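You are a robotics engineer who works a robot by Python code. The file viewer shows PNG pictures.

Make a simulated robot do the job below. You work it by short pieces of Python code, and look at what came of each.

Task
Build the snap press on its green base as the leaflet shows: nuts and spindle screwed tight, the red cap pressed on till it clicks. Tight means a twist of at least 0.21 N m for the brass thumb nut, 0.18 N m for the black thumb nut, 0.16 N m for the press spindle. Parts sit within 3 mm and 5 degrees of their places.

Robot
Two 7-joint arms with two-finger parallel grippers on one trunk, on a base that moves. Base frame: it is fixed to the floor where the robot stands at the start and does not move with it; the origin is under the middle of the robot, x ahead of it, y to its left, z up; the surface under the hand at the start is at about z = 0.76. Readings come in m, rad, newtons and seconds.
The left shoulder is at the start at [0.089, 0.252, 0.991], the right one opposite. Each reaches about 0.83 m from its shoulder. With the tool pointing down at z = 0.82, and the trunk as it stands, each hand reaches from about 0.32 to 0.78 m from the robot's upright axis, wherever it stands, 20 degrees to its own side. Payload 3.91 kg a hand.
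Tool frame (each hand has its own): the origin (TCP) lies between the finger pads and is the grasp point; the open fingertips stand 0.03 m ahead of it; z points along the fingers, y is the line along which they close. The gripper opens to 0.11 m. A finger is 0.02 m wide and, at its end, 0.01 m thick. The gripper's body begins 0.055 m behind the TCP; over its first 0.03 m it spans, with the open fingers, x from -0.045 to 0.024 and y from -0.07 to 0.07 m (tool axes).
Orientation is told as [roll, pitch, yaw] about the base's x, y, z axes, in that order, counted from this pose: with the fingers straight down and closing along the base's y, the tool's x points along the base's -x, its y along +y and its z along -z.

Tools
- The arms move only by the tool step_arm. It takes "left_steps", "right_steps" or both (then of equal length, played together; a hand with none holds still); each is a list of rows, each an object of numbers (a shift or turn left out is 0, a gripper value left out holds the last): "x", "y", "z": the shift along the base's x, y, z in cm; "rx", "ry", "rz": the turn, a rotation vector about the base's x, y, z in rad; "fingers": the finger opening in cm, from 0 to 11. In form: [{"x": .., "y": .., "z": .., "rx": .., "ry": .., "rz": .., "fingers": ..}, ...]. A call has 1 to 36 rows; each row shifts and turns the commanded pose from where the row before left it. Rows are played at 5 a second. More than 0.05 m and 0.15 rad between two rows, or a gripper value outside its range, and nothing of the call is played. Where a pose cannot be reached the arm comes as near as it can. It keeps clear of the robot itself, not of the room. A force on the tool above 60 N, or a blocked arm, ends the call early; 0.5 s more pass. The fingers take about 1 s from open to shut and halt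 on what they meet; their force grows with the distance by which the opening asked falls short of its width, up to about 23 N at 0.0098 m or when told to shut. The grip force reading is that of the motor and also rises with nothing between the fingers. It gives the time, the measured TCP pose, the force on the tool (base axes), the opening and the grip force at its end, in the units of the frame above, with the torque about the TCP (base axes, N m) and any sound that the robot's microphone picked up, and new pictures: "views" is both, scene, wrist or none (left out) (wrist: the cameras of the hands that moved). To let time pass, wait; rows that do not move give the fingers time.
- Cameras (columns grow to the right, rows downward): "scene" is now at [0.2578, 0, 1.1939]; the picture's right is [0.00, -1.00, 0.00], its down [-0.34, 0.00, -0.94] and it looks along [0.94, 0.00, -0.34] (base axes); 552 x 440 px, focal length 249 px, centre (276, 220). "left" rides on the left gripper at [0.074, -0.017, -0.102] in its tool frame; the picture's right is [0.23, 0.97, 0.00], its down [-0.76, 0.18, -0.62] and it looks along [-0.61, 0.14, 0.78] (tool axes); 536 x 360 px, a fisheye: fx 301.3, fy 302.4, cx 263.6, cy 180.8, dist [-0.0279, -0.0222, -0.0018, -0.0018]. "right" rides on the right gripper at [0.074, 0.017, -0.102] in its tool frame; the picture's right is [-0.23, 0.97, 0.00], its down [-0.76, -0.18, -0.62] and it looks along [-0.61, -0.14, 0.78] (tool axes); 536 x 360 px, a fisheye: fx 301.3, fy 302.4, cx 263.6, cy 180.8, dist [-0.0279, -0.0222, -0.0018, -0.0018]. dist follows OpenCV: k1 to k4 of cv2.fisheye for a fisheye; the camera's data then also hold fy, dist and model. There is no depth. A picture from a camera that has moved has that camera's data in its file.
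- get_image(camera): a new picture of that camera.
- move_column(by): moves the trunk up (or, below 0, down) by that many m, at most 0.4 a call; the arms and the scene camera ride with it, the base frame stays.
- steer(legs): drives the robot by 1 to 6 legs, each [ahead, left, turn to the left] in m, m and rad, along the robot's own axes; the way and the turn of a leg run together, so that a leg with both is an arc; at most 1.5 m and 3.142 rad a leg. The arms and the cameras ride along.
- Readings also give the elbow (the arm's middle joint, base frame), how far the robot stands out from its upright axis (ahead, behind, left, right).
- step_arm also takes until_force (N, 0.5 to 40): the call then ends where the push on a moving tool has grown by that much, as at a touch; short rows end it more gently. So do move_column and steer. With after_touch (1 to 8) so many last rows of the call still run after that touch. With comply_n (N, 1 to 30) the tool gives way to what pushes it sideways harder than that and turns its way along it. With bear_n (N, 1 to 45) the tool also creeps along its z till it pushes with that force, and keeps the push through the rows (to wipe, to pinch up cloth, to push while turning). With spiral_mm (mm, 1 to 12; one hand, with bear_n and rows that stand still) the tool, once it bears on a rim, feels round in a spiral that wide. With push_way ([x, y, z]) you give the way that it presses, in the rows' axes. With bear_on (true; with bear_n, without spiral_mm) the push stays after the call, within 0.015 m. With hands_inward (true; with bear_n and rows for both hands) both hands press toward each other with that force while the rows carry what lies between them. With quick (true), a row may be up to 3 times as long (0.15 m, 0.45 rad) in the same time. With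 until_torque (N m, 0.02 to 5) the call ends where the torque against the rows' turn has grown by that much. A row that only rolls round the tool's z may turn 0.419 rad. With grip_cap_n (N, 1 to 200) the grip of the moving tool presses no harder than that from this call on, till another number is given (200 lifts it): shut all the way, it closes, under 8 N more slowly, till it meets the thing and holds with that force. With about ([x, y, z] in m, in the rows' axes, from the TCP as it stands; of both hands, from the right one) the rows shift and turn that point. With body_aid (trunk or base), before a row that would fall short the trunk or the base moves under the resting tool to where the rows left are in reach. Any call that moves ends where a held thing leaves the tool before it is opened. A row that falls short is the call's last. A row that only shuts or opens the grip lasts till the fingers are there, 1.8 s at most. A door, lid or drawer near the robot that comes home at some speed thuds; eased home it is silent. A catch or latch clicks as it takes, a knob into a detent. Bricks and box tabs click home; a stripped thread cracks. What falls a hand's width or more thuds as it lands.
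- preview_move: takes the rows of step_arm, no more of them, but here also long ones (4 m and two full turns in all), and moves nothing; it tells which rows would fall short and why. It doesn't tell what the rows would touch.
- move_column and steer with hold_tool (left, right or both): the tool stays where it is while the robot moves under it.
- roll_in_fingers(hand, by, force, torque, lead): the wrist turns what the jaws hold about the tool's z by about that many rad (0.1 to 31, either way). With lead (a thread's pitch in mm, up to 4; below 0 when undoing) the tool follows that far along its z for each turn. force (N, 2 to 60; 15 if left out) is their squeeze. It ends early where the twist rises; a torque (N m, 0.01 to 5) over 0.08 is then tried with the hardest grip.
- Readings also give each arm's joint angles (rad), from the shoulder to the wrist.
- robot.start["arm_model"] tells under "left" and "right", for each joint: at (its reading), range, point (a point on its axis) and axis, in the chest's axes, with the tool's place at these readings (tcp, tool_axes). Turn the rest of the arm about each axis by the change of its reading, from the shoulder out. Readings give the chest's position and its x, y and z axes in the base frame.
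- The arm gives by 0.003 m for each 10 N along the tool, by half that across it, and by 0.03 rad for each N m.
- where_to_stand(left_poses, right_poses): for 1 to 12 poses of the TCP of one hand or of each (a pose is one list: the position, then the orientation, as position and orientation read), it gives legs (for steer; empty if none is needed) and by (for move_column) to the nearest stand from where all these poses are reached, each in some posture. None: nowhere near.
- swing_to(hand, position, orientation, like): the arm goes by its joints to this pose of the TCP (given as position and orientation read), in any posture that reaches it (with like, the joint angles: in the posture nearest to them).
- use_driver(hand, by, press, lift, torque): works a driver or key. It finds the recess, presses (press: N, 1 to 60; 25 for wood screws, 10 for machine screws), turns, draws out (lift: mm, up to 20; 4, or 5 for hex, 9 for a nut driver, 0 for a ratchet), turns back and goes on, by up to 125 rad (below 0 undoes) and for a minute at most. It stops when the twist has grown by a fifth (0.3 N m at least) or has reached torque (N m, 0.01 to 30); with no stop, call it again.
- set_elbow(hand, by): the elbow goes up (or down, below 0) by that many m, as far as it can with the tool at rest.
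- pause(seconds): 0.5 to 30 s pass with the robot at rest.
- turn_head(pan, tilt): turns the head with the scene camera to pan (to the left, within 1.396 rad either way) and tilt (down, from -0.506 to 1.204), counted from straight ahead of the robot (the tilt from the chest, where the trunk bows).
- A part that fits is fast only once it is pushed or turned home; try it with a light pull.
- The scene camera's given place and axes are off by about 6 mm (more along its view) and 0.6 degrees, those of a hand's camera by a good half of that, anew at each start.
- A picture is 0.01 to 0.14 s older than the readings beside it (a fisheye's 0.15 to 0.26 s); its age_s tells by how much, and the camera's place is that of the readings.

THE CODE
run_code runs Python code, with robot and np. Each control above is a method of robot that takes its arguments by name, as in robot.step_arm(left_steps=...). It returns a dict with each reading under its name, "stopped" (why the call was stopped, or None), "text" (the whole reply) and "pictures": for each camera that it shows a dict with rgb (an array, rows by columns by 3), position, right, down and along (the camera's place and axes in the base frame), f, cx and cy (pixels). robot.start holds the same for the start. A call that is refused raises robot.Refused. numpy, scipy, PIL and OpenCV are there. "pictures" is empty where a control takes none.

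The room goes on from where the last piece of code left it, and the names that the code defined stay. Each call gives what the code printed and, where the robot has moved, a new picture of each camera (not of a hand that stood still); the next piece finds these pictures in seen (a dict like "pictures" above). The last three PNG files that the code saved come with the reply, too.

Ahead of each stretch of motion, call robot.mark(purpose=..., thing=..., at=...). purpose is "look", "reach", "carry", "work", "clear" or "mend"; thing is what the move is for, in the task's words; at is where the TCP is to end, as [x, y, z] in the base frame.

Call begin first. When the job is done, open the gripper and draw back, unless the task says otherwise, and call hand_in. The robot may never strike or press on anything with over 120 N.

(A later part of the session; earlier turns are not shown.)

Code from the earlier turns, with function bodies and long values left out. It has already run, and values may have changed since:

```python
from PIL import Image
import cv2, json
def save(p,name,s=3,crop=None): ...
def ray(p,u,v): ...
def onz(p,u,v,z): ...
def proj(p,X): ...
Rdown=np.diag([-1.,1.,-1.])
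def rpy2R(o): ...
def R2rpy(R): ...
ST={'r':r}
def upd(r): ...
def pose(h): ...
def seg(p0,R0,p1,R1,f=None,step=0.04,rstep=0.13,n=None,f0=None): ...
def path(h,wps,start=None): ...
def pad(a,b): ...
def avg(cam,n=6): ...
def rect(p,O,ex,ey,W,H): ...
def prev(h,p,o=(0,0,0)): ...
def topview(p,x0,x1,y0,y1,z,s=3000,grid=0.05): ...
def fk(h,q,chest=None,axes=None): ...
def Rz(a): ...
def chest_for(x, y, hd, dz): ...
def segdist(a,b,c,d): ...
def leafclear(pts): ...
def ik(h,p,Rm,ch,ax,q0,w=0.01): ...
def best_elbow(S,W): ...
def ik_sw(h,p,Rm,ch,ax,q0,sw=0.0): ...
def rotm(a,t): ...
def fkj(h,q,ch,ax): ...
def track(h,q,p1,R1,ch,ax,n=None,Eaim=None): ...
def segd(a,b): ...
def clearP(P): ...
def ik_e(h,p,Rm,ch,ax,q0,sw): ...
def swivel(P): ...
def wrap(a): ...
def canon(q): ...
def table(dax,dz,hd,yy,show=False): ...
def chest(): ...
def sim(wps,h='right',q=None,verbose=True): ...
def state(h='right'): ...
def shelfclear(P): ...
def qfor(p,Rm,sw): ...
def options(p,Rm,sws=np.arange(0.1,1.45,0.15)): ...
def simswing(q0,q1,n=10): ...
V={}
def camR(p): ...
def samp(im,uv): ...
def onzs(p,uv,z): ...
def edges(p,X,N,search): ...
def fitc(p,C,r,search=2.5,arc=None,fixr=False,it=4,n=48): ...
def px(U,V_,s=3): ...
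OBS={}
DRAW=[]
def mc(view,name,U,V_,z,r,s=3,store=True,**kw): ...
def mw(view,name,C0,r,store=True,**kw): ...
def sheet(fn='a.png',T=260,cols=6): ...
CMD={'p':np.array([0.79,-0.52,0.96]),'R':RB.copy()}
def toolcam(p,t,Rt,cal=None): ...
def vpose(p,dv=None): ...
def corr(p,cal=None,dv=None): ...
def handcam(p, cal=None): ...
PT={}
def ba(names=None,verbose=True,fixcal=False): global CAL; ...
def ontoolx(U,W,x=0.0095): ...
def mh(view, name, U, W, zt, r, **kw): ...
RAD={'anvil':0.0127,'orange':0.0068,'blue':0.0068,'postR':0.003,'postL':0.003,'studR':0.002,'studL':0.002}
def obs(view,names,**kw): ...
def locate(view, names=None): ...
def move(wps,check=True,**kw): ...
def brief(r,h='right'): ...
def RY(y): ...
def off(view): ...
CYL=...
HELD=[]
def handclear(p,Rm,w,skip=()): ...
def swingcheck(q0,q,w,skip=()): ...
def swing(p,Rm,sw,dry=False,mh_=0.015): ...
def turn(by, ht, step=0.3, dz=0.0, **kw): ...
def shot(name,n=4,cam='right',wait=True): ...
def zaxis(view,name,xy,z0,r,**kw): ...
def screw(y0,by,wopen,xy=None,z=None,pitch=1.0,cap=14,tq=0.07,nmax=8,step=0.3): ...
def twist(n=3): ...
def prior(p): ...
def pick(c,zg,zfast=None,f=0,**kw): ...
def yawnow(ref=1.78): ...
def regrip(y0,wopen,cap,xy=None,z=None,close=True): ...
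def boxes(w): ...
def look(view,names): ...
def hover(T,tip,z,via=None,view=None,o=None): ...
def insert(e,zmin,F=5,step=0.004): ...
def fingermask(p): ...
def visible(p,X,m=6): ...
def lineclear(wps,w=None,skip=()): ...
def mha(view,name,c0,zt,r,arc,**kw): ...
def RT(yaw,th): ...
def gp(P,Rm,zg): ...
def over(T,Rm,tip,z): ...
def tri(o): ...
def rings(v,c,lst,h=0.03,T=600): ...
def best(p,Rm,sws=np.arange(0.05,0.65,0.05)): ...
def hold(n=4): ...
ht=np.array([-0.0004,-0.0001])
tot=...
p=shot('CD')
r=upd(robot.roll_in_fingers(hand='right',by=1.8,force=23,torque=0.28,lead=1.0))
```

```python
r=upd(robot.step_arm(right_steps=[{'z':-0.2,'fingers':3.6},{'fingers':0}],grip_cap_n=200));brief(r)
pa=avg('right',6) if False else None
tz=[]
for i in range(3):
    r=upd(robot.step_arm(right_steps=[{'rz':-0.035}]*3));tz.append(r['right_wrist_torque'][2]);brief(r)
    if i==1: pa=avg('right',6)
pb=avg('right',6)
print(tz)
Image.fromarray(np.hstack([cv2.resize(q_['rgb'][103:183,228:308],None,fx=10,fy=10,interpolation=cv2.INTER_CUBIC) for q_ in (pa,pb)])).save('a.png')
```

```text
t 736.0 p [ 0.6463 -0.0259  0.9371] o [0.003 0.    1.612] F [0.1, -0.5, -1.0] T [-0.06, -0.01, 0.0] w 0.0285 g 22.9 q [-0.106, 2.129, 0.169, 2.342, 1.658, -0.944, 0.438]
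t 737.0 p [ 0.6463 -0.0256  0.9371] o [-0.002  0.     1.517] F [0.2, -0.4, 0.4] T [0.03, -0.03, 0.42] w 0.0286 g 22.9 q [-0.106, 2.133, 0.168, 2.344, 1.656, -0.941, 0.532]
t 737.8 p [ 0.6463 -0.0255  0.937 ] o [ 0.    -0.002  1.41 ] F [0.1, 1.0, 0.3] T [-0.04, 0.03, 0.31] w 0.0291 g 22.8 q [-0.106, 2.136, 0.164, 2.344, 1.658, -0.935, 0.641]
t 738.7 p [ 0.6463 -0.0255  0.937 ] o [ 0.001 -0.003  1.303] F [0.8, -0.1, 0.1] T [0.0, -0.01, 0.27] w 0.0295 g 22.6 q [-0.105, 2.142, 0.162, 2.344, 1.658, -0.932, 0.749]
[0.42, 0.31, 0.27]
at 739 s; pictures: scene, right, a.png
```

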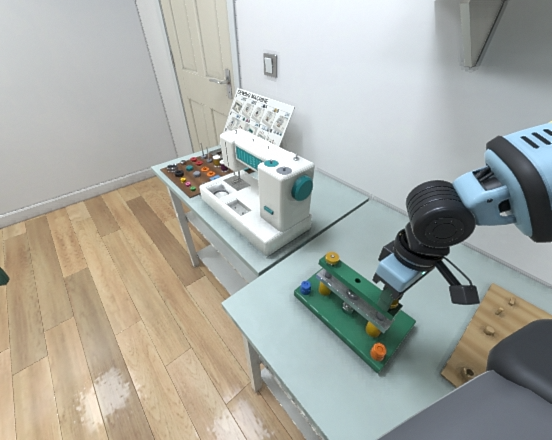

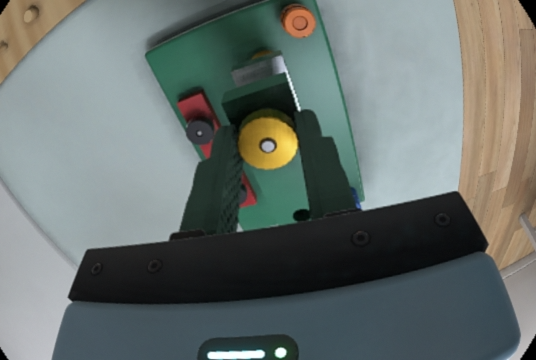

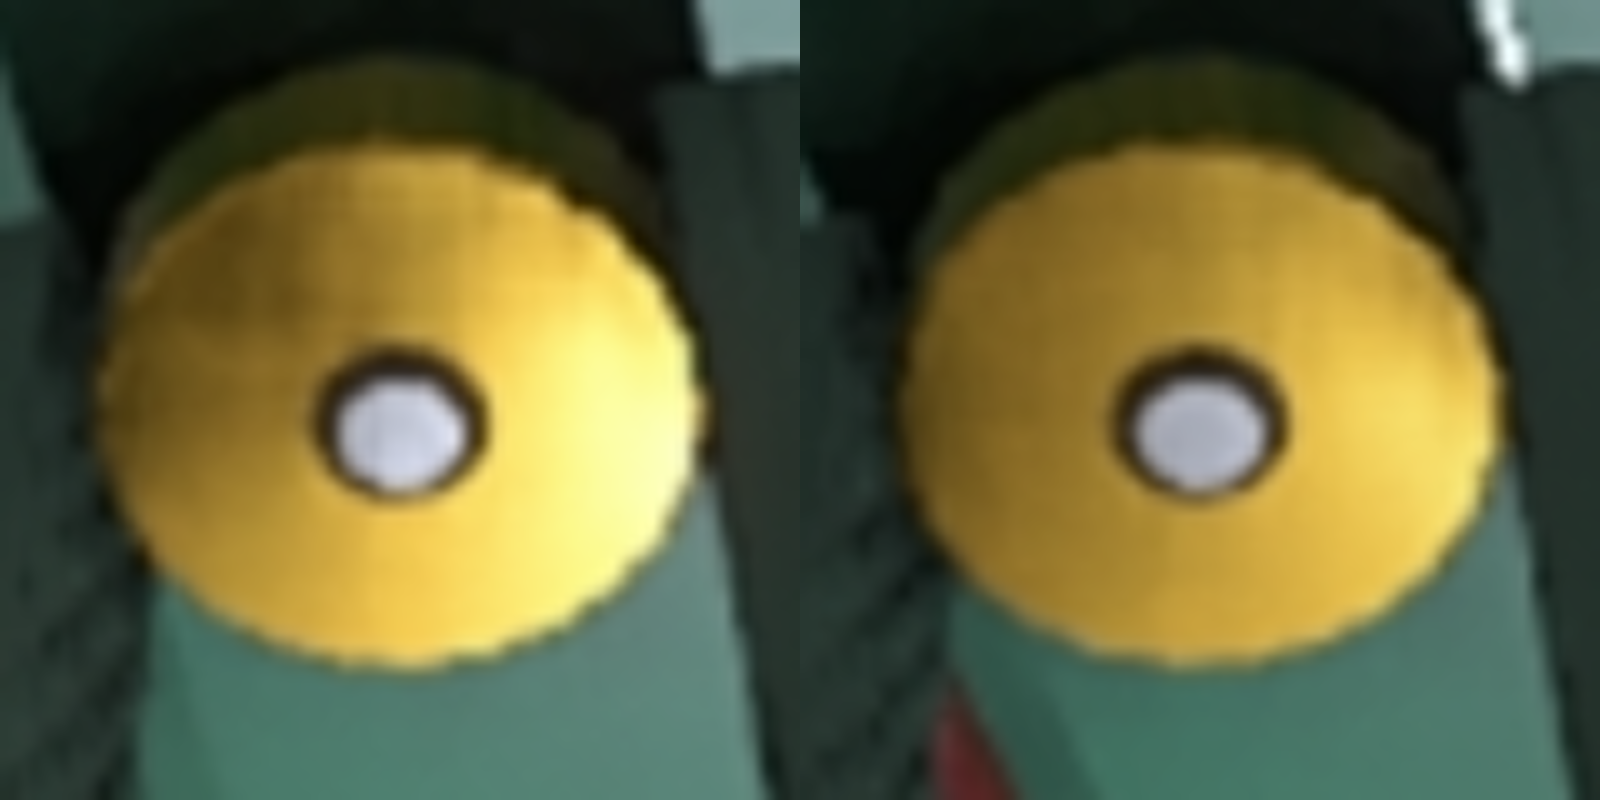

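```python
CMD['p']=np.array([0.6461,-0.0259,0.937]);CMD['R']=RY(1.30)
robot.mark(purpose='clear',thing='brass thumb nut',at=[0.6461,-0.0259,0.985])
HELD.clear();CYL['nutR']=(0.6461,-0.0257,0.015,0.917)
r=move([dict(f=4.0),dict(p=[0.6461,-0.0259,0.985],step=0.025)])
print(PT['spindle'],list(OBS['spindle']))
DRAW.clear();OBS.pop('collar',None)
c=PT['spindle']
mw('CA','spindle',c,0.003,search=3)
for v in V:
    if 'tcp' not in V[v] or v in ('CA',): continue
    pc=corr(V[v]);X=np.array([c[0],c[1],0.82])
    if (X-pc['position'])@pc['along']>0.05 and np.linalg.norm(X-pc['position'])<0.33:
        u,w=proj(pc,X)[0]
        if 15<u<521 and 15<w<345 and (w<249+(u-87)*(191-249)/(459-87)-8 or u>470): print(v,round(u),round(w),round(np.linalg.norm(X-pc['position']),3))
Image.fromarray(np.hstack([rings(v,c,[(c[2],0.003),(0.82,0.012),(0.807,0.012),(0.7665,0.0095)],h=0.04,T=520) for v in ('CA','BJ','AW')])).save('a.png')
```

```text
t 740.1 p [ 0.6447 -0.0264  0.9844] o [-0.001 -0.001  1.293] F [0.5, 0.4, -0.2] T [0.01, 0.02, 0.01] w 0.0401 g 0.0 q [0.066, 2.126, 0.161, 2.354, 1.801, -1.045, 0.682]
   leaf 0.188 shelf 0.146 sw 1.00
[ 0.6634 -0.4627  0.8453] ['D', 'C', 'J']
CA  spindle  [ 0.6628 -0.4622  0.8453] r 0.0036 e 0.16
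C 414 88 0.295
D 497 61 0.21
J 272 178 0.235
at 740 s; pictures: scene, right, a.png
```

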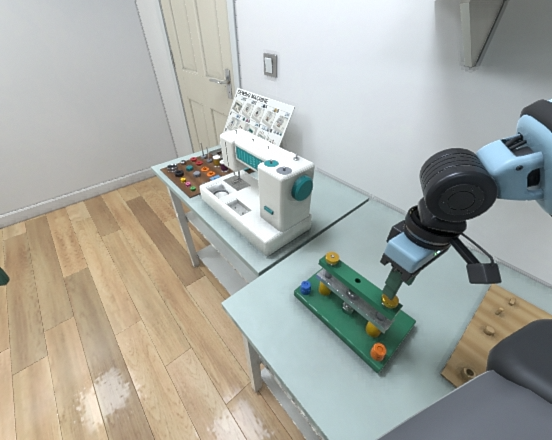

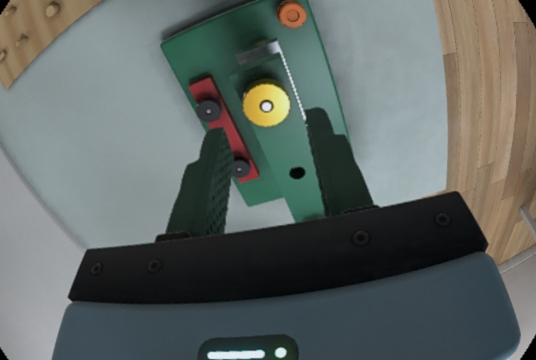

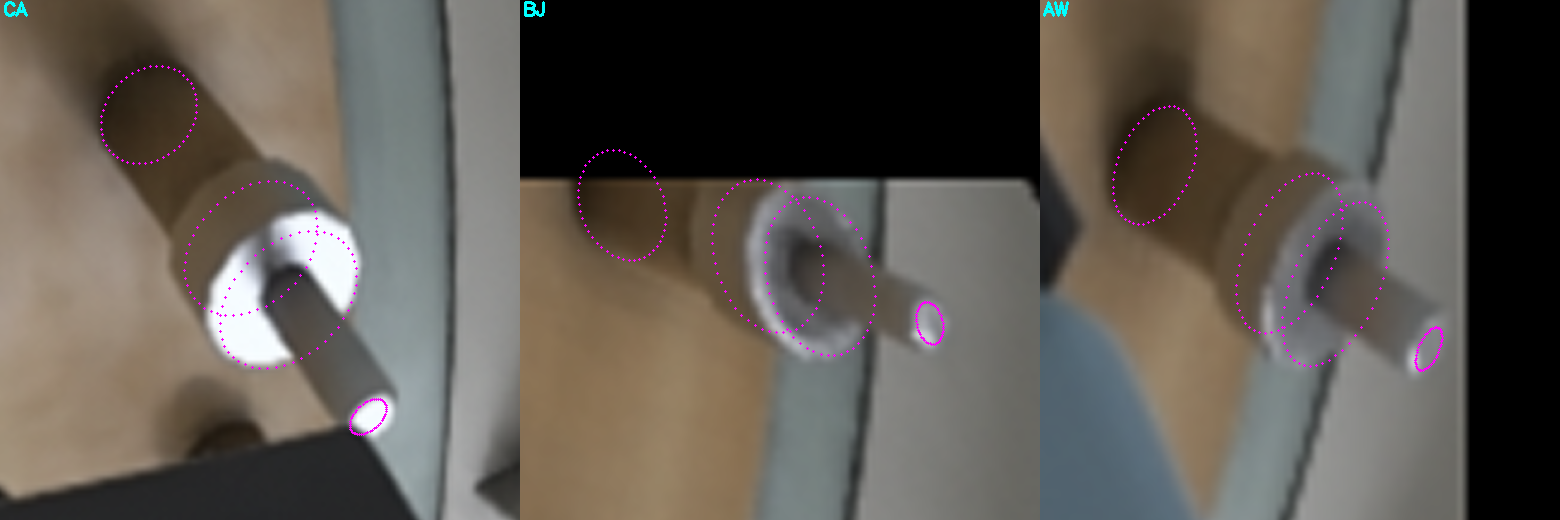

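```python
DRAW.clear()
for v in ('CA','BJ','AW','J','C','D'):
    mw(v,'collar',[c[0],c[1],0.817],0.0135,search=2)
X,res=tri({k:OBS['collar'][k] for k in ('CA','J','C','D')});print(X,res);PT['collar']=X;RAD['collar']=0.0135
print(tri(OBS['spindle']))
sheet('b.png')
Image.fromarray(np.hstack([rings(v,X,[(c[2],0.004),(X[2],0.0138),(X[2]-0.014,0.0138)],h=0.03,T=520) for v in ('CA','J','D')])).save('a.png')
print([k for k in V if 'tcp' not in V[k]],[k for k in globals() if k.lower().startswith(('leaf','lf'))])
import os;print(sorted(os.listdir('.')))
```

```text
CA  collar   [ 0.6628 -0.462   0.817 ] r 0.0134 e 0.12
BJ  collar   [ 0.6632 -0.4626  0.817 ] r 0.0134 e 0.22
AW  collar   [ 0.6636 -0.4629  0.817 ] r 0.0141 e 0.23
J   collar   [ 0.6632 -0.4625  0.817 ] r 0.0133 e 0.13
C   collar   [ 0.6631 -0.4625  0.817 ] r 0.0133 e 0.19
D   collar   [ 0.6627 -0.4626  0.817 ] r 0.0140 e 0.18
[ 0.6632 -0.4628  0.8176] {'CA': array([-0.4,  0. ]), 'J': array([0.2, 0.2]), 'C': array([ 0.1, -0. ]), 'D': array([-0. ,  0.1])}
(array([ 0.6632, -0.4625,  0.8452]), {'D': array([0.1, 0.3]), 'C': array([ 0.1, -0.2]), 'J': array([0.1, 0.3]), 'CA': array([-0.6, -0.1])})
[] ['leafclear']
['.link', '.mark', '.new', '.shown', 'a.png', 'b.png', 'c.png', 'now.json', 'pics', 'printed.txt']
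at 740 s; pictures: b.png, a.png
```

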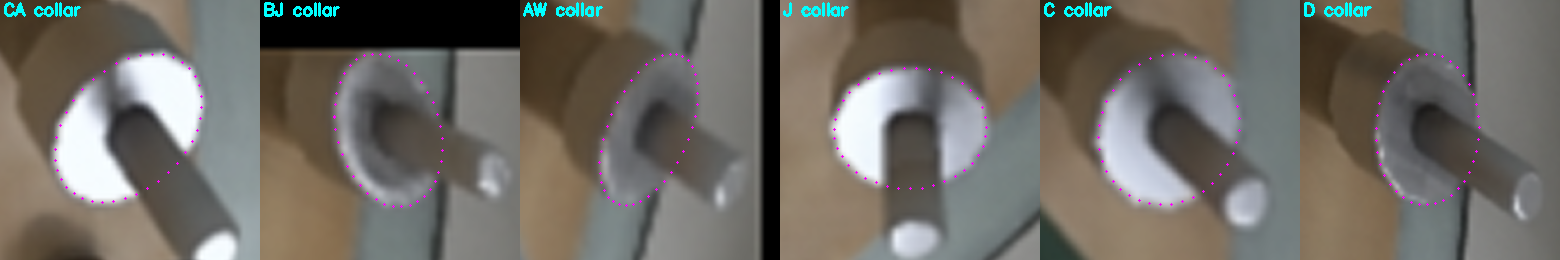

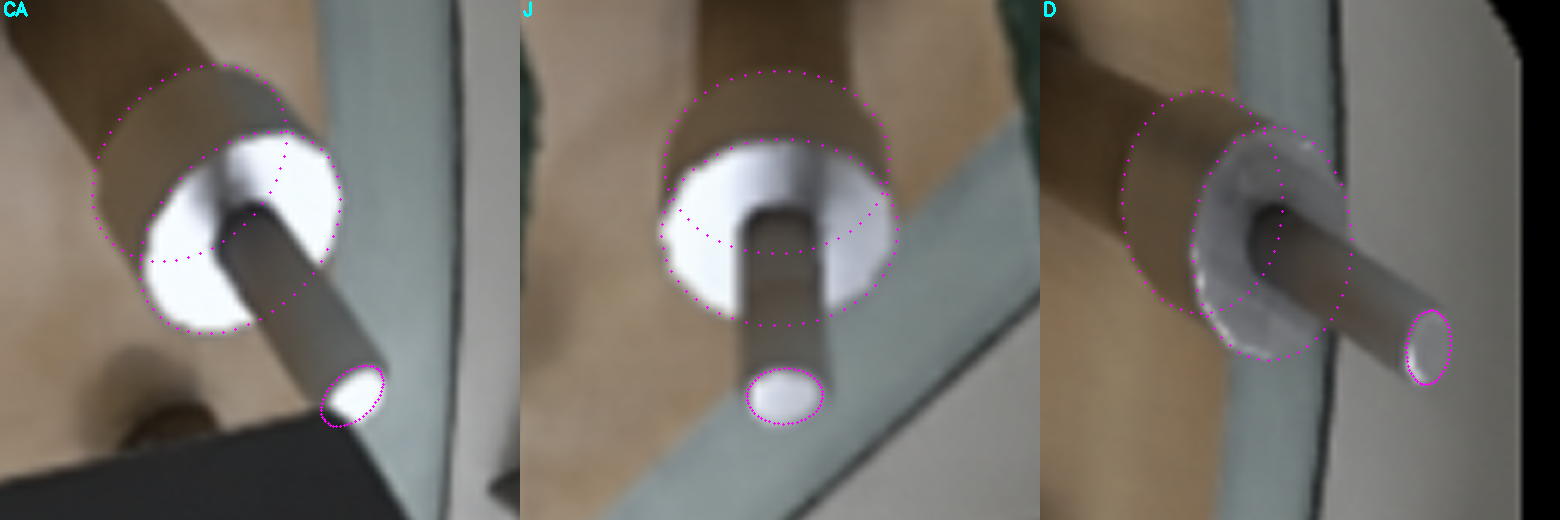

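```python
c=PT['collar']
for z in (0.895,0.837): options([c[0],c[1],z],RY(1.43),[0.15,0.25,0.35,0.45])
CYL['spindle']=(c[0],c[1],0.005,0.846);CYL['spindleH']=(c[0],c[1],0.014,0.818)
swing([c[0],c[1],0.892],RY(1.43),0.28,dry=True)
q,_=qfor([c[0],c[1],0.892],RY(1.43),0.28);simswing(ST['r']['right_joint angles'],q,10)
```

```text
sw 0.15 [ 0.85  2.48 -2.    2.25  2.28 -0.19 -1.38] margin 0.09 j2 leaf 0.128 shelf 0.241
 sw 0.25 [ 0.95  2.51 -2.01  2.25  2.02 -0.27 -1.15] margin 0.05 j2 leaf 0.128 shelf 0.254
 sw 0.35 [ 1.05  2.55 -2.02  2.25  1.88 -0.36 -1.04] margin 0.01 j2 leaf 0.128 shelf 0.267
 sw 0.45 [ 1.14  2.59 -2.02  2.25  1.79 -0.45 -0.98] margin -0.02 j2 leaf 0.128 shelf 0.279
 sw 0.15 [ 0.99  2.32 -2.12  2.19  1.58 -0.14 -0.69] margin 0.25 j2 leaf 0.115 shelf 0.226
 sw 0.25 [ 1.09  2.36 -2.14  2.19  1.54 -0.23 -0.7 ] margin 0.20 j2 leaf 0.113 shelf 0.243
 sw 0.35 [ 1.19  2.41 -2.16  2.19  1.52 -0.32 -0.71] margin 0.16 j2 leaf 0.112 shelf 0.262
 sw 0.45 [ 1.28  2.46 -2.17  2.19  1.49 -0.41 -0.73] margin 0.11 j2 leaf 0.109 shelf 0.279
swing leaf 0.127 sink 0.000 (0.0198, 'nutR/finger') [ 0.99  2.52 -2.02  2.25  1.95 -0.29 -1.09]
   [ 0.645 -0.026  0.986] tilt nan leaf 0.188 shelf 0.146 [ 0.72 -0.29  1.32]
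   [ 0.667 -0.055  0.969] tilt 0.04 leaf 0.191 shelf 0.149 [ 0.71 -0.3   1.34]
   [ 0.689 -0.09   0.956] tilt 0.07 leaf 0.193 shelf 0.156 [ 0.7  -0.31  1.35]
   [ 0.709 -0.129  0.946] tilt 0.09 leaf 0.195 shelf 0.164 [ 0.69 -0.32  1.36]
   [ 0.726 -0.173  0.939] tilt 0.10 leaf 0.187 shelf 0.175 [ 0.68 -0.34  1.37]
   [ 0.738 -0.221  0.933] tilt 0.09 leaf 0.185 shelf 0.181 [ 0.66 -0.36  1.38]
   [ 0.742 -0.271  0.928] tilt 0.08 leaf 0.189 shelf 0.189 [ 0.65 -0.38  1.38]
   [ 0.738 -0.322  0.923] tilt 0.06 leaf 0.190 shelf 0.198 [ 0.63 -0.4   1.38]
   [ 0.724 -0.373  0.915] tilt 0.04 leaf 0.180 shelf 0.213 [ 0.61 -0.43  1.38]
   [ 0.699 -0.421  0.905] tilt 0.02 leaf 0.159 shelf 0.233 [ 0.58 -0.45  1.38]
   [ 0.663 -0.463  0.892] tilt nan leaf 0.127 shelf 0.257 [ 0.56 -0.47  1.37]
at 740 s; pictures: none, as the robot has not moved
```

```python
robot.mark(purpose='reach',thing='press spindle',at=[float(c[0]),float(c[1]),0.837])
P=np.array([c[0],c[1],0.872])+0.034*np.array([np.cos(1.43),np.sin(1.43),0])
options(P,RY(1.43),[0.25,0.35])
r=swing(P,RY(1.43),0.33)
DRAW.clear()
p=shot('CE')
mw('CE','collar',PT['collar'],0.0135,search=2);mw('CE','spindle',PT['spindle'],0.0037,search=2)
if visible(corr(p),PT['wheel']): mw('CE','wheel',PT['wheel'],0.0063,search=2)
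t,Rt=locate('CE')
save(p,'a.png',3);sheet('b.png')
```

```text
sw 0.25 [ 0.93  2.41 -1.96  2.29  1.61 -0.24 -0.66] margin 0.15 j2 leaf 0.120 shelf 0.237
 sw 0.35 [ 1.04  2.45 -1.98  2.29  1.57 -0.33 -0.65] margin 0.12 j2 leaf 0.120 shelf 0.252
swing leaf 0.120 sink 0.000 (0.0176, 'nutR/finger') [ 1.02  2.44 -1.98  2.29  1.58 -0.31 -0.65]
t 744.7 p [ 0.6676 -0.4291  0.8729] o [0.    0.003 1.433] F [0.2, 0.6, -0.5] T [0.05, 0.04, -0.01] w 0.0401 g 0.1 q [0.974, 2.433, -1.965, 2.3, 1.576, -0.278, -0.639]
   leaf 0.120 shelf 0.244 sw 0.29
CE cam-tcp - cmd [ 0.7 -0.8 -1.3] read - cmd [-0.2  0.3  0.9] rot [-4.  -1.7  2.2] [-3.   0.4  3. ]
CE  collar   [ 0.6637 -0.4627  0.8176] r 0.0138 e 0.14
CE  spindle  [ 0.6638 -0.4618  0.8453] r 0.0038 e 0.15
CE  wheel    [ 0.7447 -0.4543  0.7815] r 0.0059 e 0.18
CE true [ 0.6678 -0.4298  0.8723] true-cmd [-0.23 -0.65  0.27] rot [-3.1 -1.3  2.6] res [-0.5  0.4 -0.1 -0.9  0.6  0.4]
at 745 s; pictures: scene, right, a.png, b.png
```

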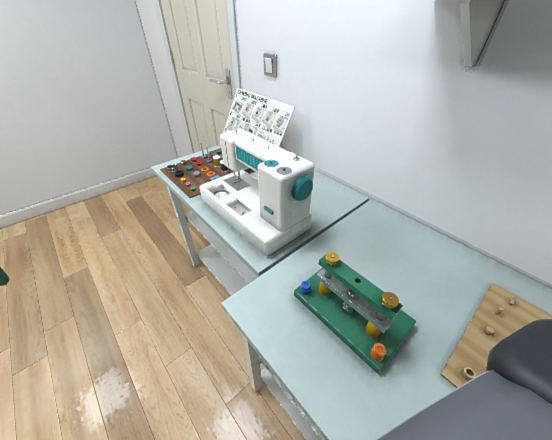

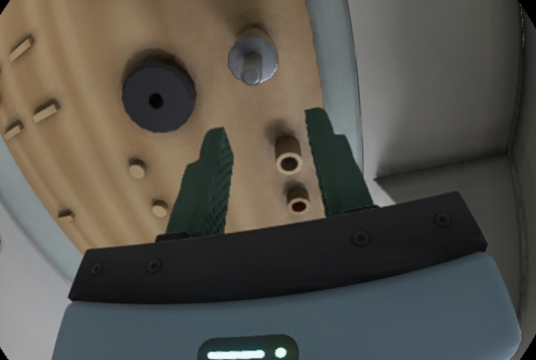

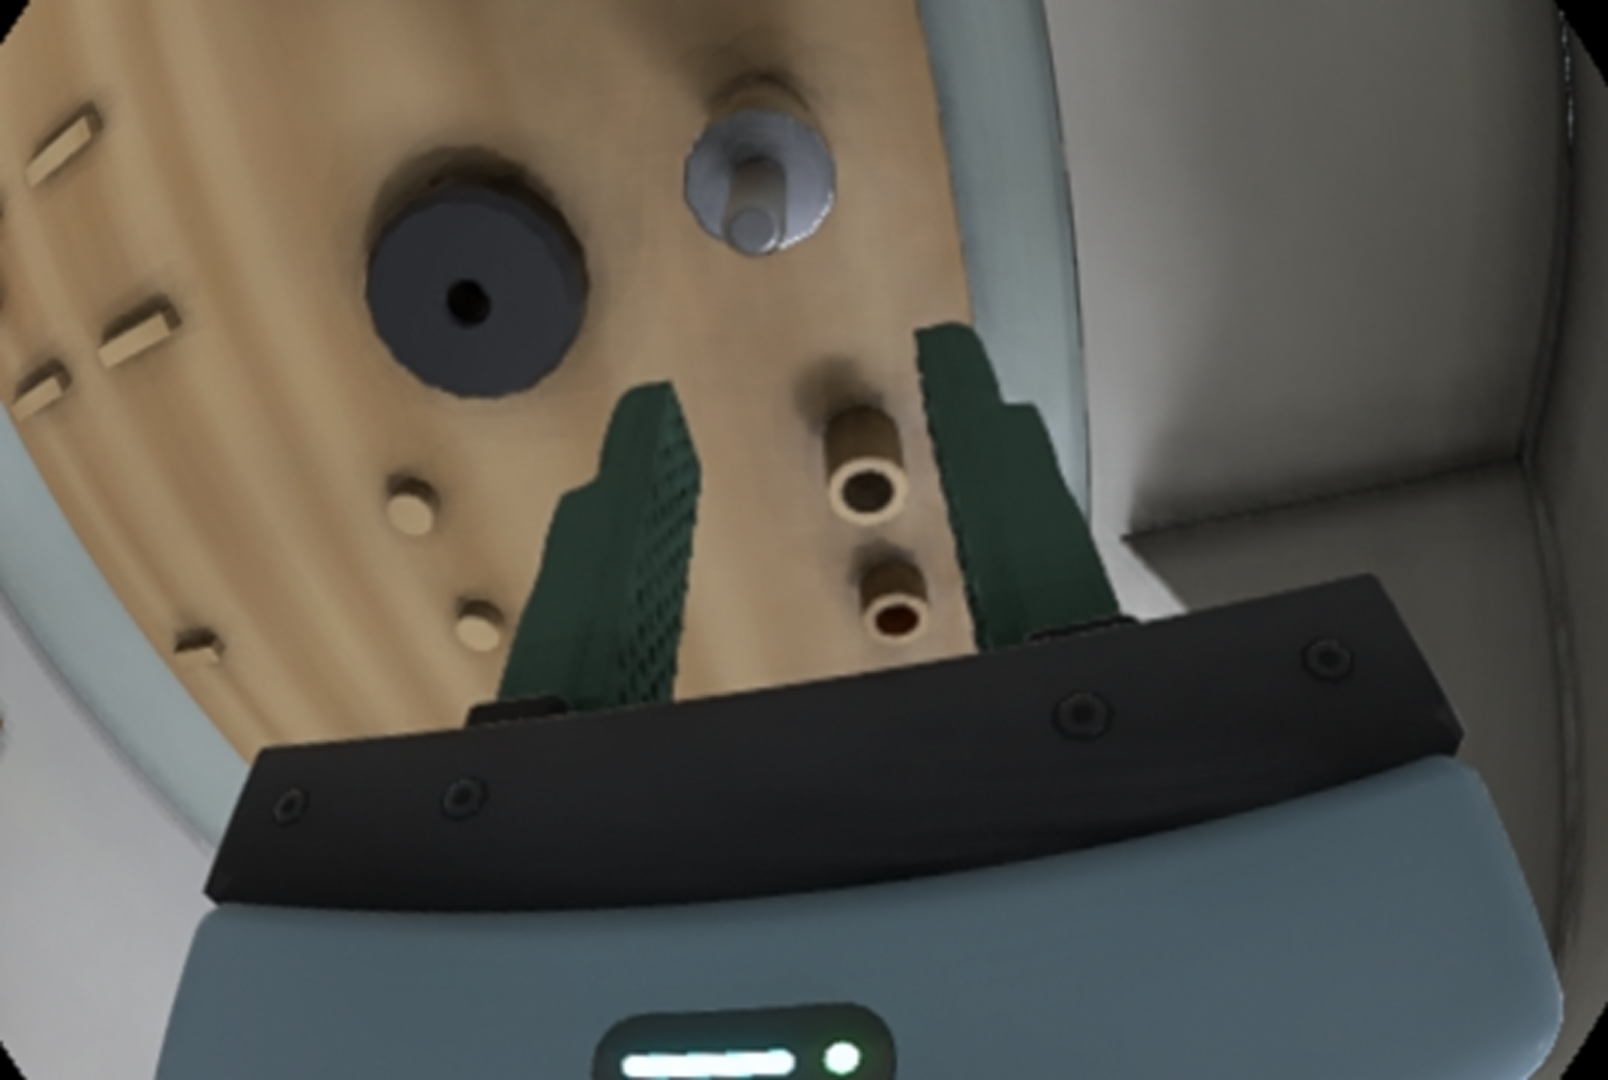

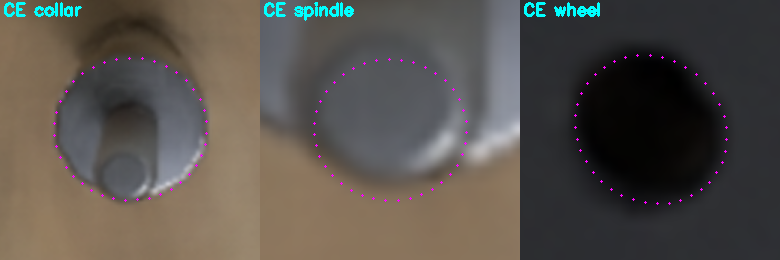

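```python
c=PT['collar']+[0.0002,0,0]-off('CE')
r=pick(c,0.837,zfast=0.856)
CYL.pop('spindle');CYL.pop('spindleH');CYL['holder']=(c[0],c[1],0.01,0.804)
x,y,z=CMD['p'];zc=z-PT['collar'][2];zp=z-PT['spindle'][2]
T=PT['yokemid']
robot.mark(purpose='carry',thing='press spindle',at=[float(T[0]),float(T[1]),0.94])
assert 0.024<r['right_width']<0.03
r=move([dict(p=[x,y,z+0.044],step=0.009),dict(p=[x+0.075,y+0.06,0.95],step=0.03)])
HELD.append(('spindle',(-0.007,-0.007,0.02),(0.007,0.007,0.072)))
p=shot('CF');DRAW.clear()
Cc=mha('CF','collar',(0,0),zc,0.0135,None);Cp=mha('CF','pin',(0,0),zp,0.0037,None)
sheet('b.png');save(p,'a.png',8,crop=(210,70,330,200))
swing([T[0],T[1],1.01],RY(3.7),1.03,dry=True)
```

```text
t 746.1 p [ 0.6635 -0.4632  0.8563] o [0.    0.002 1.433] F [-0.1, 0.1, 0.5] T [-0.01, -0.01, 0.0] w 0.0401 g 0.1 q [1.047, 2.416, -2.093, 2.215, 1.672, -0.246, -0.822]
   leaf 0.117 shelf 0.249 sw 0.26
t 747.4 p [ 0.6637 -0.462   0.8358] o [0.    0.003 1.431] F [-0.7, 0.1, 1.1] T [0.0, -0.01, 0.01] w 0.0401 g 0.1 q [1.028, 2.335, -2.124, 2.19, 1.52, -0.178, -0.651]
   leaf 0.114 shelf 0.233 sw 0.19
t 747.9 p [ 0.6639 -0.4623  0.8358] o [0.001 0.002 1.432] F [-0.9, -0.5, 0.2] T [0.02, 0.0, -0.01] w 0.0269 g 22.9 q [1.019, 2.33, -2.122, 2.185, 1.58, -0.168, -0.707]
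   leaf 0.115 shelf 0.231 sw 0.18
t 750.2 p [ 0.7372 -0.4023  0.9511] o [0.001 0.002 1.432] F [-0.4, 0.2, -0.8] T [-0.02, 0.01, 0.03] w 0.0269 g 22.9 q [0.988, 2.555, -1.635, 2.196, 2.073, -0.616, -0.977]
   leaf 0.199 shelf 0.220 sw 0.53
CF cam-tcp - cmd [-0.7 -1.  -1.7] read - cmd [-1.7 -0.2  0.8] rot [-1.1  0.8  1.6] [0.1 1.  2. ]
CF collar tool [-0.0008  0.0001  0.0194] r 0.0133 e 0.12
CF pin tool [-0.0016 -0.0002 -0.0083] r 0.0040 e 0.10
swing leaf 0.188 sink 0.000 (0.0305, 'yoke/spindle') [-0.19  2.2   0.49  2.13  1.92 -1.14 -1.77]
at 751 s; pictures: scene, right, b.png, a.png
```

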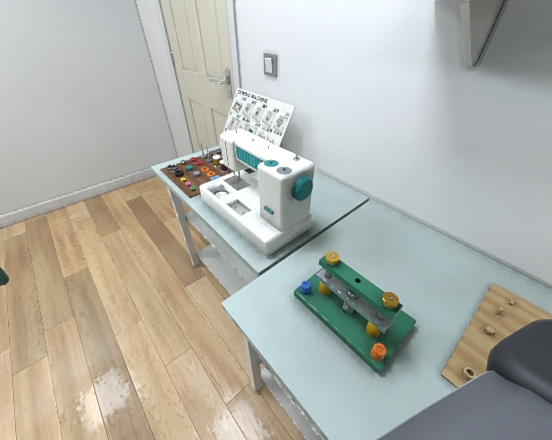

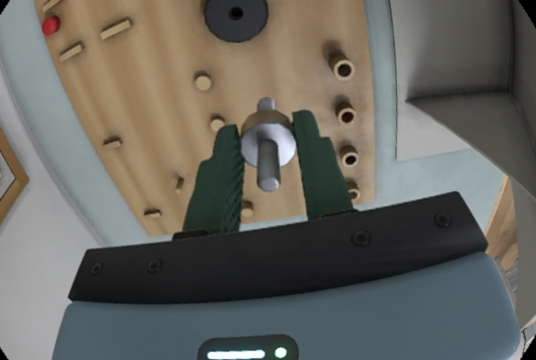

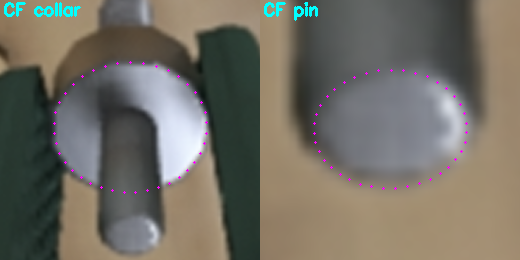

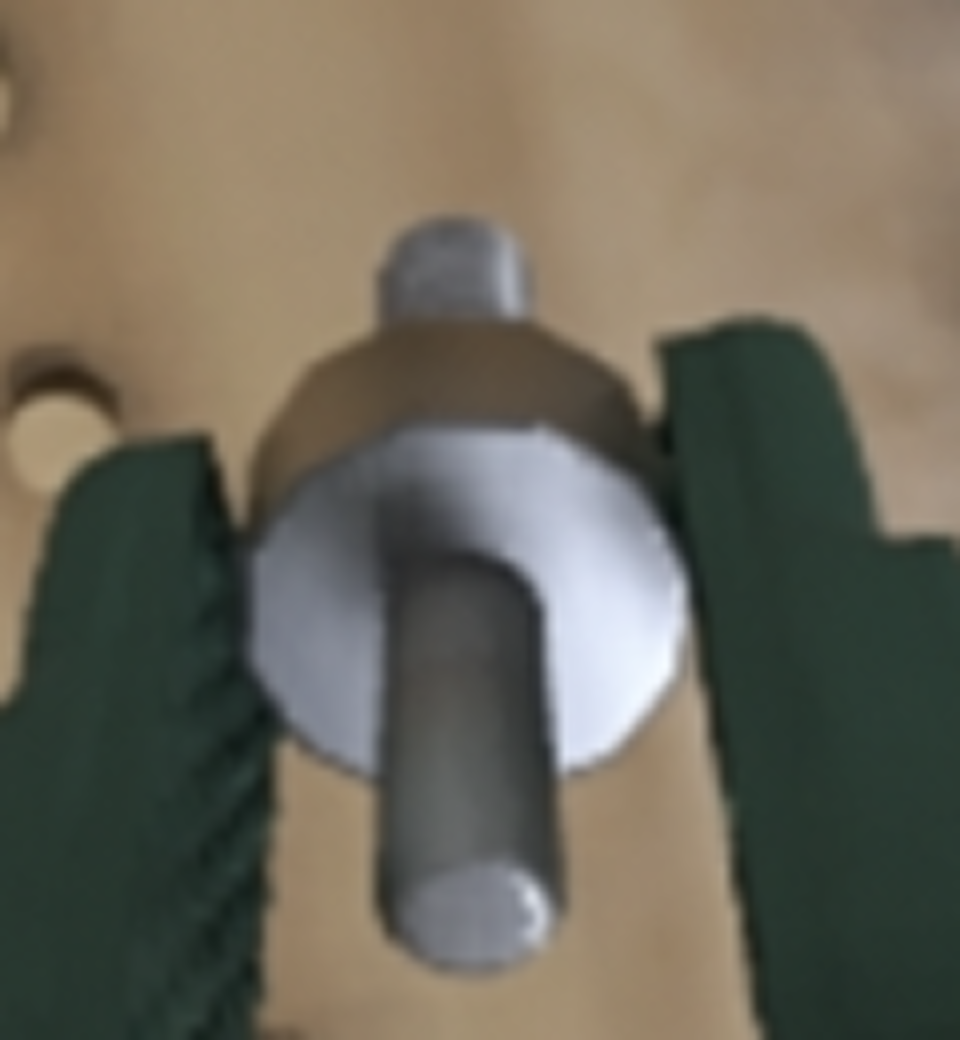

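```python
r=swing([T[0],T[1],1.005],RY(3.7),1.03)
p=shot('CG');DRAW.clear()
mw('CG','yokemid',PT['yokemid'],0.0064,search=2)
for n in ('postL','postR'):
    if visible(corr(p),PT[n]): mw('CG',n,PT[n],0.003,search=1.5)
t,Rt=locate('CG')
Cc=mha('CG','collar',(0,0),zc,0.0135,None);Cp=mha('CG','pin',(0,0),zp,0.0037,None)
hc=handcam(p)
for zt_ in (0.065,0.07,0.075): print(zt_,proj(hc,Rdown@np.array([0.0055,0,zt_])))
print(t+Rt@np.array([-0.0005,0,0.07])-T)
sheet('b.png');save(p,'a.png',3)
```

```text
swing leaf 0.187 sink 0.000 (0.0258, 'yoke/spindle') [-0.2   2.2   0.49  2.13  1.9  -1.13 -1.76]
t 755.4 p [0.6562 0.0426 1.0041] o [ 0.     0.003 -2.586] F [0.0, 0.3, -0.8] T [0.02, -0.01, 0.01] w 0.0269 g 23.1 q [-0.215, 2.197, 0.494, 2.135, 1.894, -1.126, -1.759]
   leaf 0.189 shelf 0.148 sw 1.03
CG cam-tcp - cmd [ 0.1 -1.5 -0.2] read - cmd [ 0.2 -0.6 -0.9] rot [ 2.4 -2.2  0.2] [ 1.6 -2.5 -2.8]
CG  yokemid  [0.6558 0.0434 0.9002] r 0.0063 e 0.07
CG  postL    [0.6654 0.1127 0.9179] r 0.0029 e 0.05
CG  postR    [ 0.646  -0.0261  0.9178] r 0.0028 e 0.04
CG true [0.6558 0.0431 1.0048] true-cmd [-0.   -0.23 -0.23] rot [ 2.3 -2.4 -0.9] res [-0.1 -0.3 -0.3  0.1  0.4  0.1]
CG collar tool [-0.0006 -0.0002  0.0194] r 0.0138 e 0.15
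CG pin tool [-0.0013 -0.0002 -0.0083] r 0.0039 e 0.10
0.065 [[264.5643  98.2259]]
0.07 [[264.5317  95.0965]]
0.075 [[264.5004  92.1183]]
[-0.0003 -0.0003  0.0346]
at 756 s; pictures: scene, right, b.png, a.png
```

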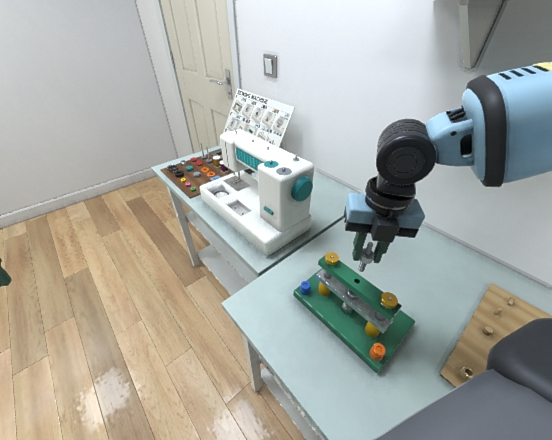

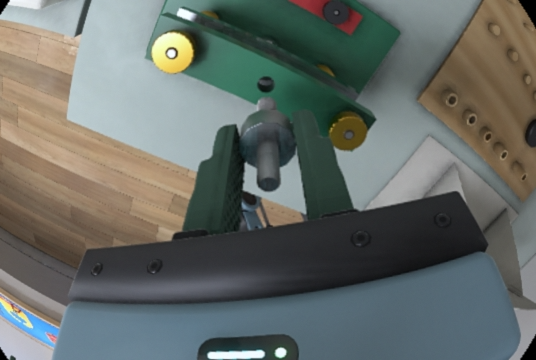

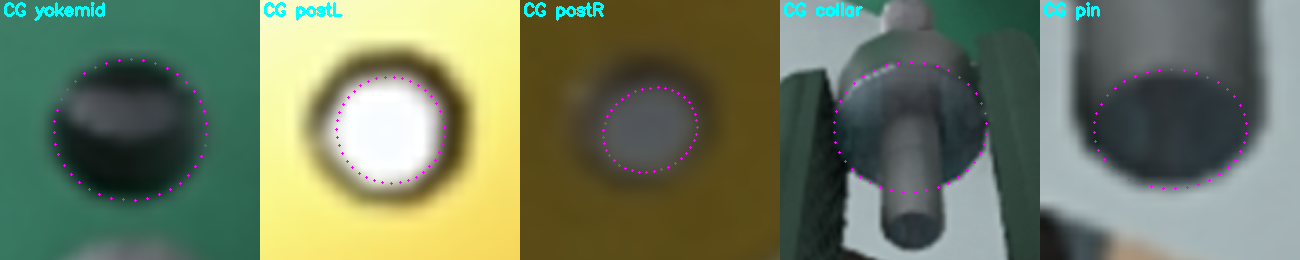

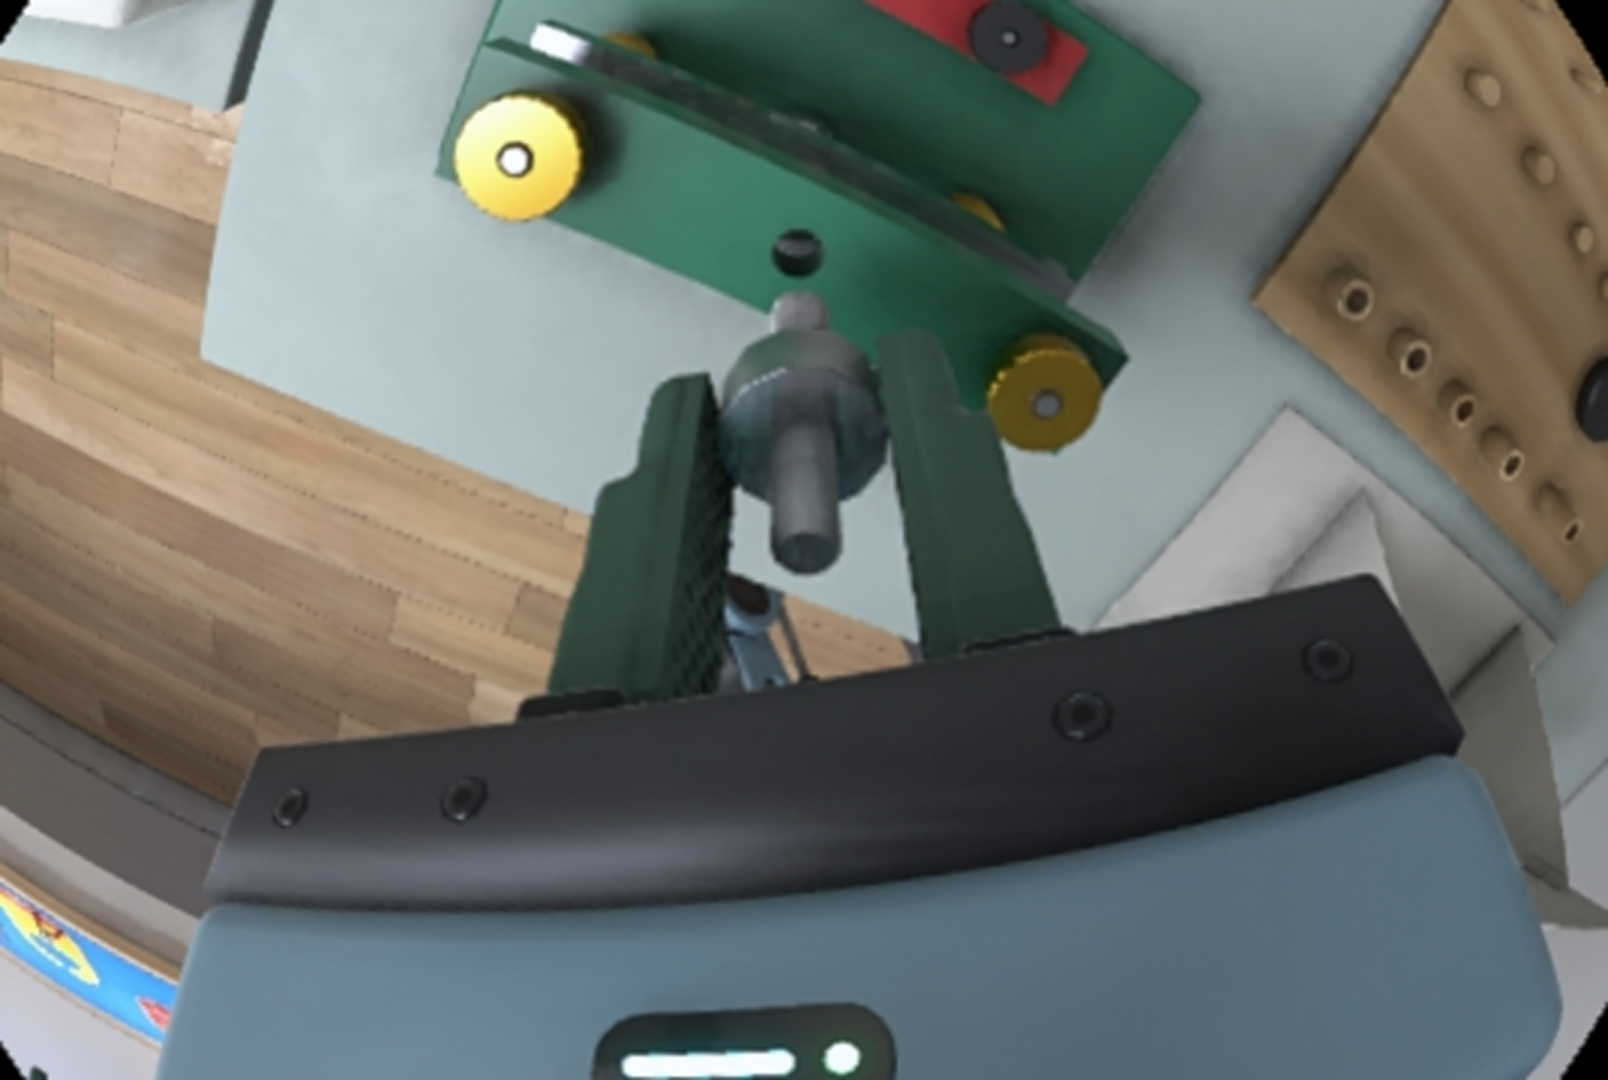

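```python
ht=np.array([-0.0003,-0.0002])
e=t+Rt@np.array([*ht,0.0685])-T;print(e)
x,y=CMD['p'][:2]-e[:2]
r=move([dict(p=[x,y,0.975],step=0.015),dict(p=[x,y,0.962],step=0.003),dict(p=[x,y,0.932],step=0.004)],until_force=4.5)
```

```text
[-0.0002 -0.0001  0.0361]
t 760.2 p [0.6552 0.0437 0.9393] o [-0.002  0.001 -2.586] F [-0.4, -0.4, 0.8] T [-0.01, 0.03, 0.01] w 0.0269 g 22.3 q [-0.379, 2.229, 0.457, 2.129, 1.756, -0.972, -1.688] stopped in row 16 (right hand): the force on the tool changed by as much as was asked; the commanded pose now lies on the row's line, as far along as the tool got
   leaf 0.185 shelf 0.154 sw 0.96
at 760 s; pictures: scene, right
```

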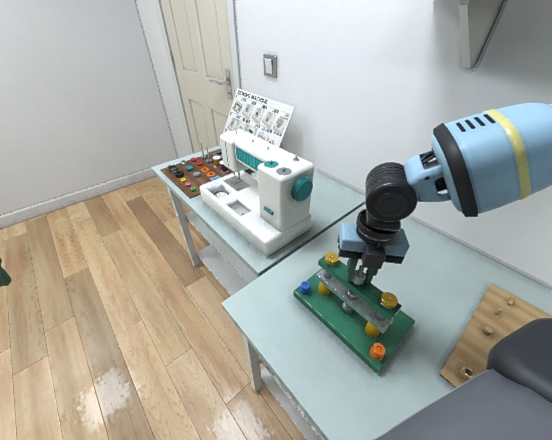

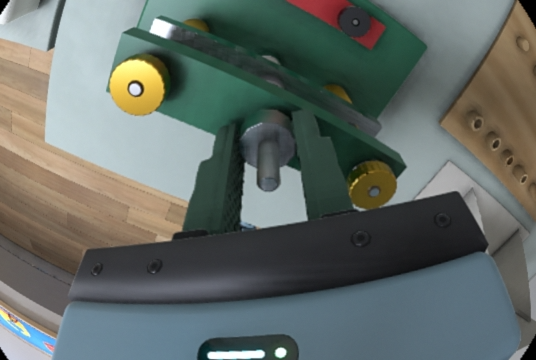

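```python
robot.mark(purpose='work',thing='press spindle',at=[float(T[0]),float(T[1]),0.935])
r=turn(3.8,ht,step=0.26,bear_n=4,until_torque=0.15)
assert not r['stopped']
CMD['p'][2]=r['right_position'][2]-0.0012
tot=3.8
for i in range(3):
    regrip(3.9,3.7,14,xy=[0.6558,0.0434],z=0.9385)
    r=turn(4.0,[0,0],step=0.31,dz=-0.0015*4.0/6.283,until_torque=0.09);tot+=4
    if r['stopped']: break
state();print(tot)
p=shot('CH');p['free']=False;DRAW.clear()
for n in ('postL','postR'):
    if visible(corr(p),PT[n]): mw('CH',n,PT[n],0.003,search=2)
locate('CH');zaxis('CH','collar',T[:2],0.917,0.0135);zaxis('CH','pin',T[:2],0.945,0.0038);save(p,'a.png',3);sheet('b.png')
```

```text
t 763.7 p [0.6559 0.0432 0.9387] o [ 0.     0.    -0.103] F [-0.5, 0.7, 3.3] T [-0.01, -0.01, 0.0] w 0.0269 g 23.3 q [-0.244, 2.573, 0.131, 2.124, 2.075, -0.611, 1.927]
t 767.5 p [0.6557 0.0432 0.9383] o [ 0.001 -0.001 -2.383] F [-0.2, -0.1, 0.2] T [0.02, -0.01, 0.0] w 0.027 g 13.3 q [-0.445, 2.159, 0.562, 2.128, 1.71, -1.058, -1.878]
t 770.5 p [0.656  0.0429 0.9361] o [ 0.    -0.002 -0.098] F [-0.6, 0.5, -0.2] T [-0.01, -0.02, -0.04] w 0.027 g 13.6 q [-0.335, 2.313, 0.36, 2.126, 1.812, -0.876, 2.087]
t 774.5 p [0.6557 0.0444 0.9384] o [ 0.005 -0.001 -2.376] F [-0.8, 0.1, -0.1] T [-0.03, -0.02, -0.04] w 0.0269 g 13.5 q [-0.471, 2.143, 0.597, 2.126, 1.695, -1.082, -1.876]
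t 777.5 p [0.6556 0.0431 0.9368] o [ 0.006 -0.002 -0.1  ] F [1.2, 0.1, 3.9] T [0.0, -0.03, 0.04] w 0.0269 g 13.0 q [-0.333, 2.304, 0.367, 2.129, 1.806, -0.883, 2.089]
t 781.5 p [0.6557 0.0431 0.9377] o [-0.002 -0.001 -2.379] F [-0.2, 0.5, -0.1] T [-0.05, -0.09, 0.02] w 0.0274 g 12.7 q [-0.468, 2.136, 0.6, 2.129, 1.698, -1.086, -1.876]
t 784.5 p [0.6558 0.0439 0.9364] o [ 0.002 -0.005 -0.1  ] F [2.4, 2.2, 3.1] T [-0.02, 0.03, 0.07] w 0.0274 g 12.9 q [-0.351, 2.302, 0.372, 2.126, 1.796, -0.883, 2.096]
   leaf 0.191 shelf 0.158 sw 0.86
15.8
CH cam-tcp - cmd [ 0.9 -0.9 -2.5] read - cmd [ 0.   0.5 -1.1] rot [ 1.3 -1.5 -0.6] [ 1.5 -5.2  0. ]
CH  postL    [0.6653 0.1126 0.9179] r 0.0030 e 0.03
CH  postR    [ 0.6461 -0.0255  0.9178] r 0.0029 e 0.07
CH true [0.6559 0.0435 0.9361] true-cmd [ 0.13  0.05 -1.41] rot [ 1.2 -3.3  0. ] res [-0.1  0.1  0.1 -0.1]
CH collar z 0.9162 side 0.03 mm r 0.0139 e 0.18
CH pin z 0.9446 side 0.10 mm r 0.0037 e 0.11
at 785 s; pictures: scene, right, a.png, b.png
```

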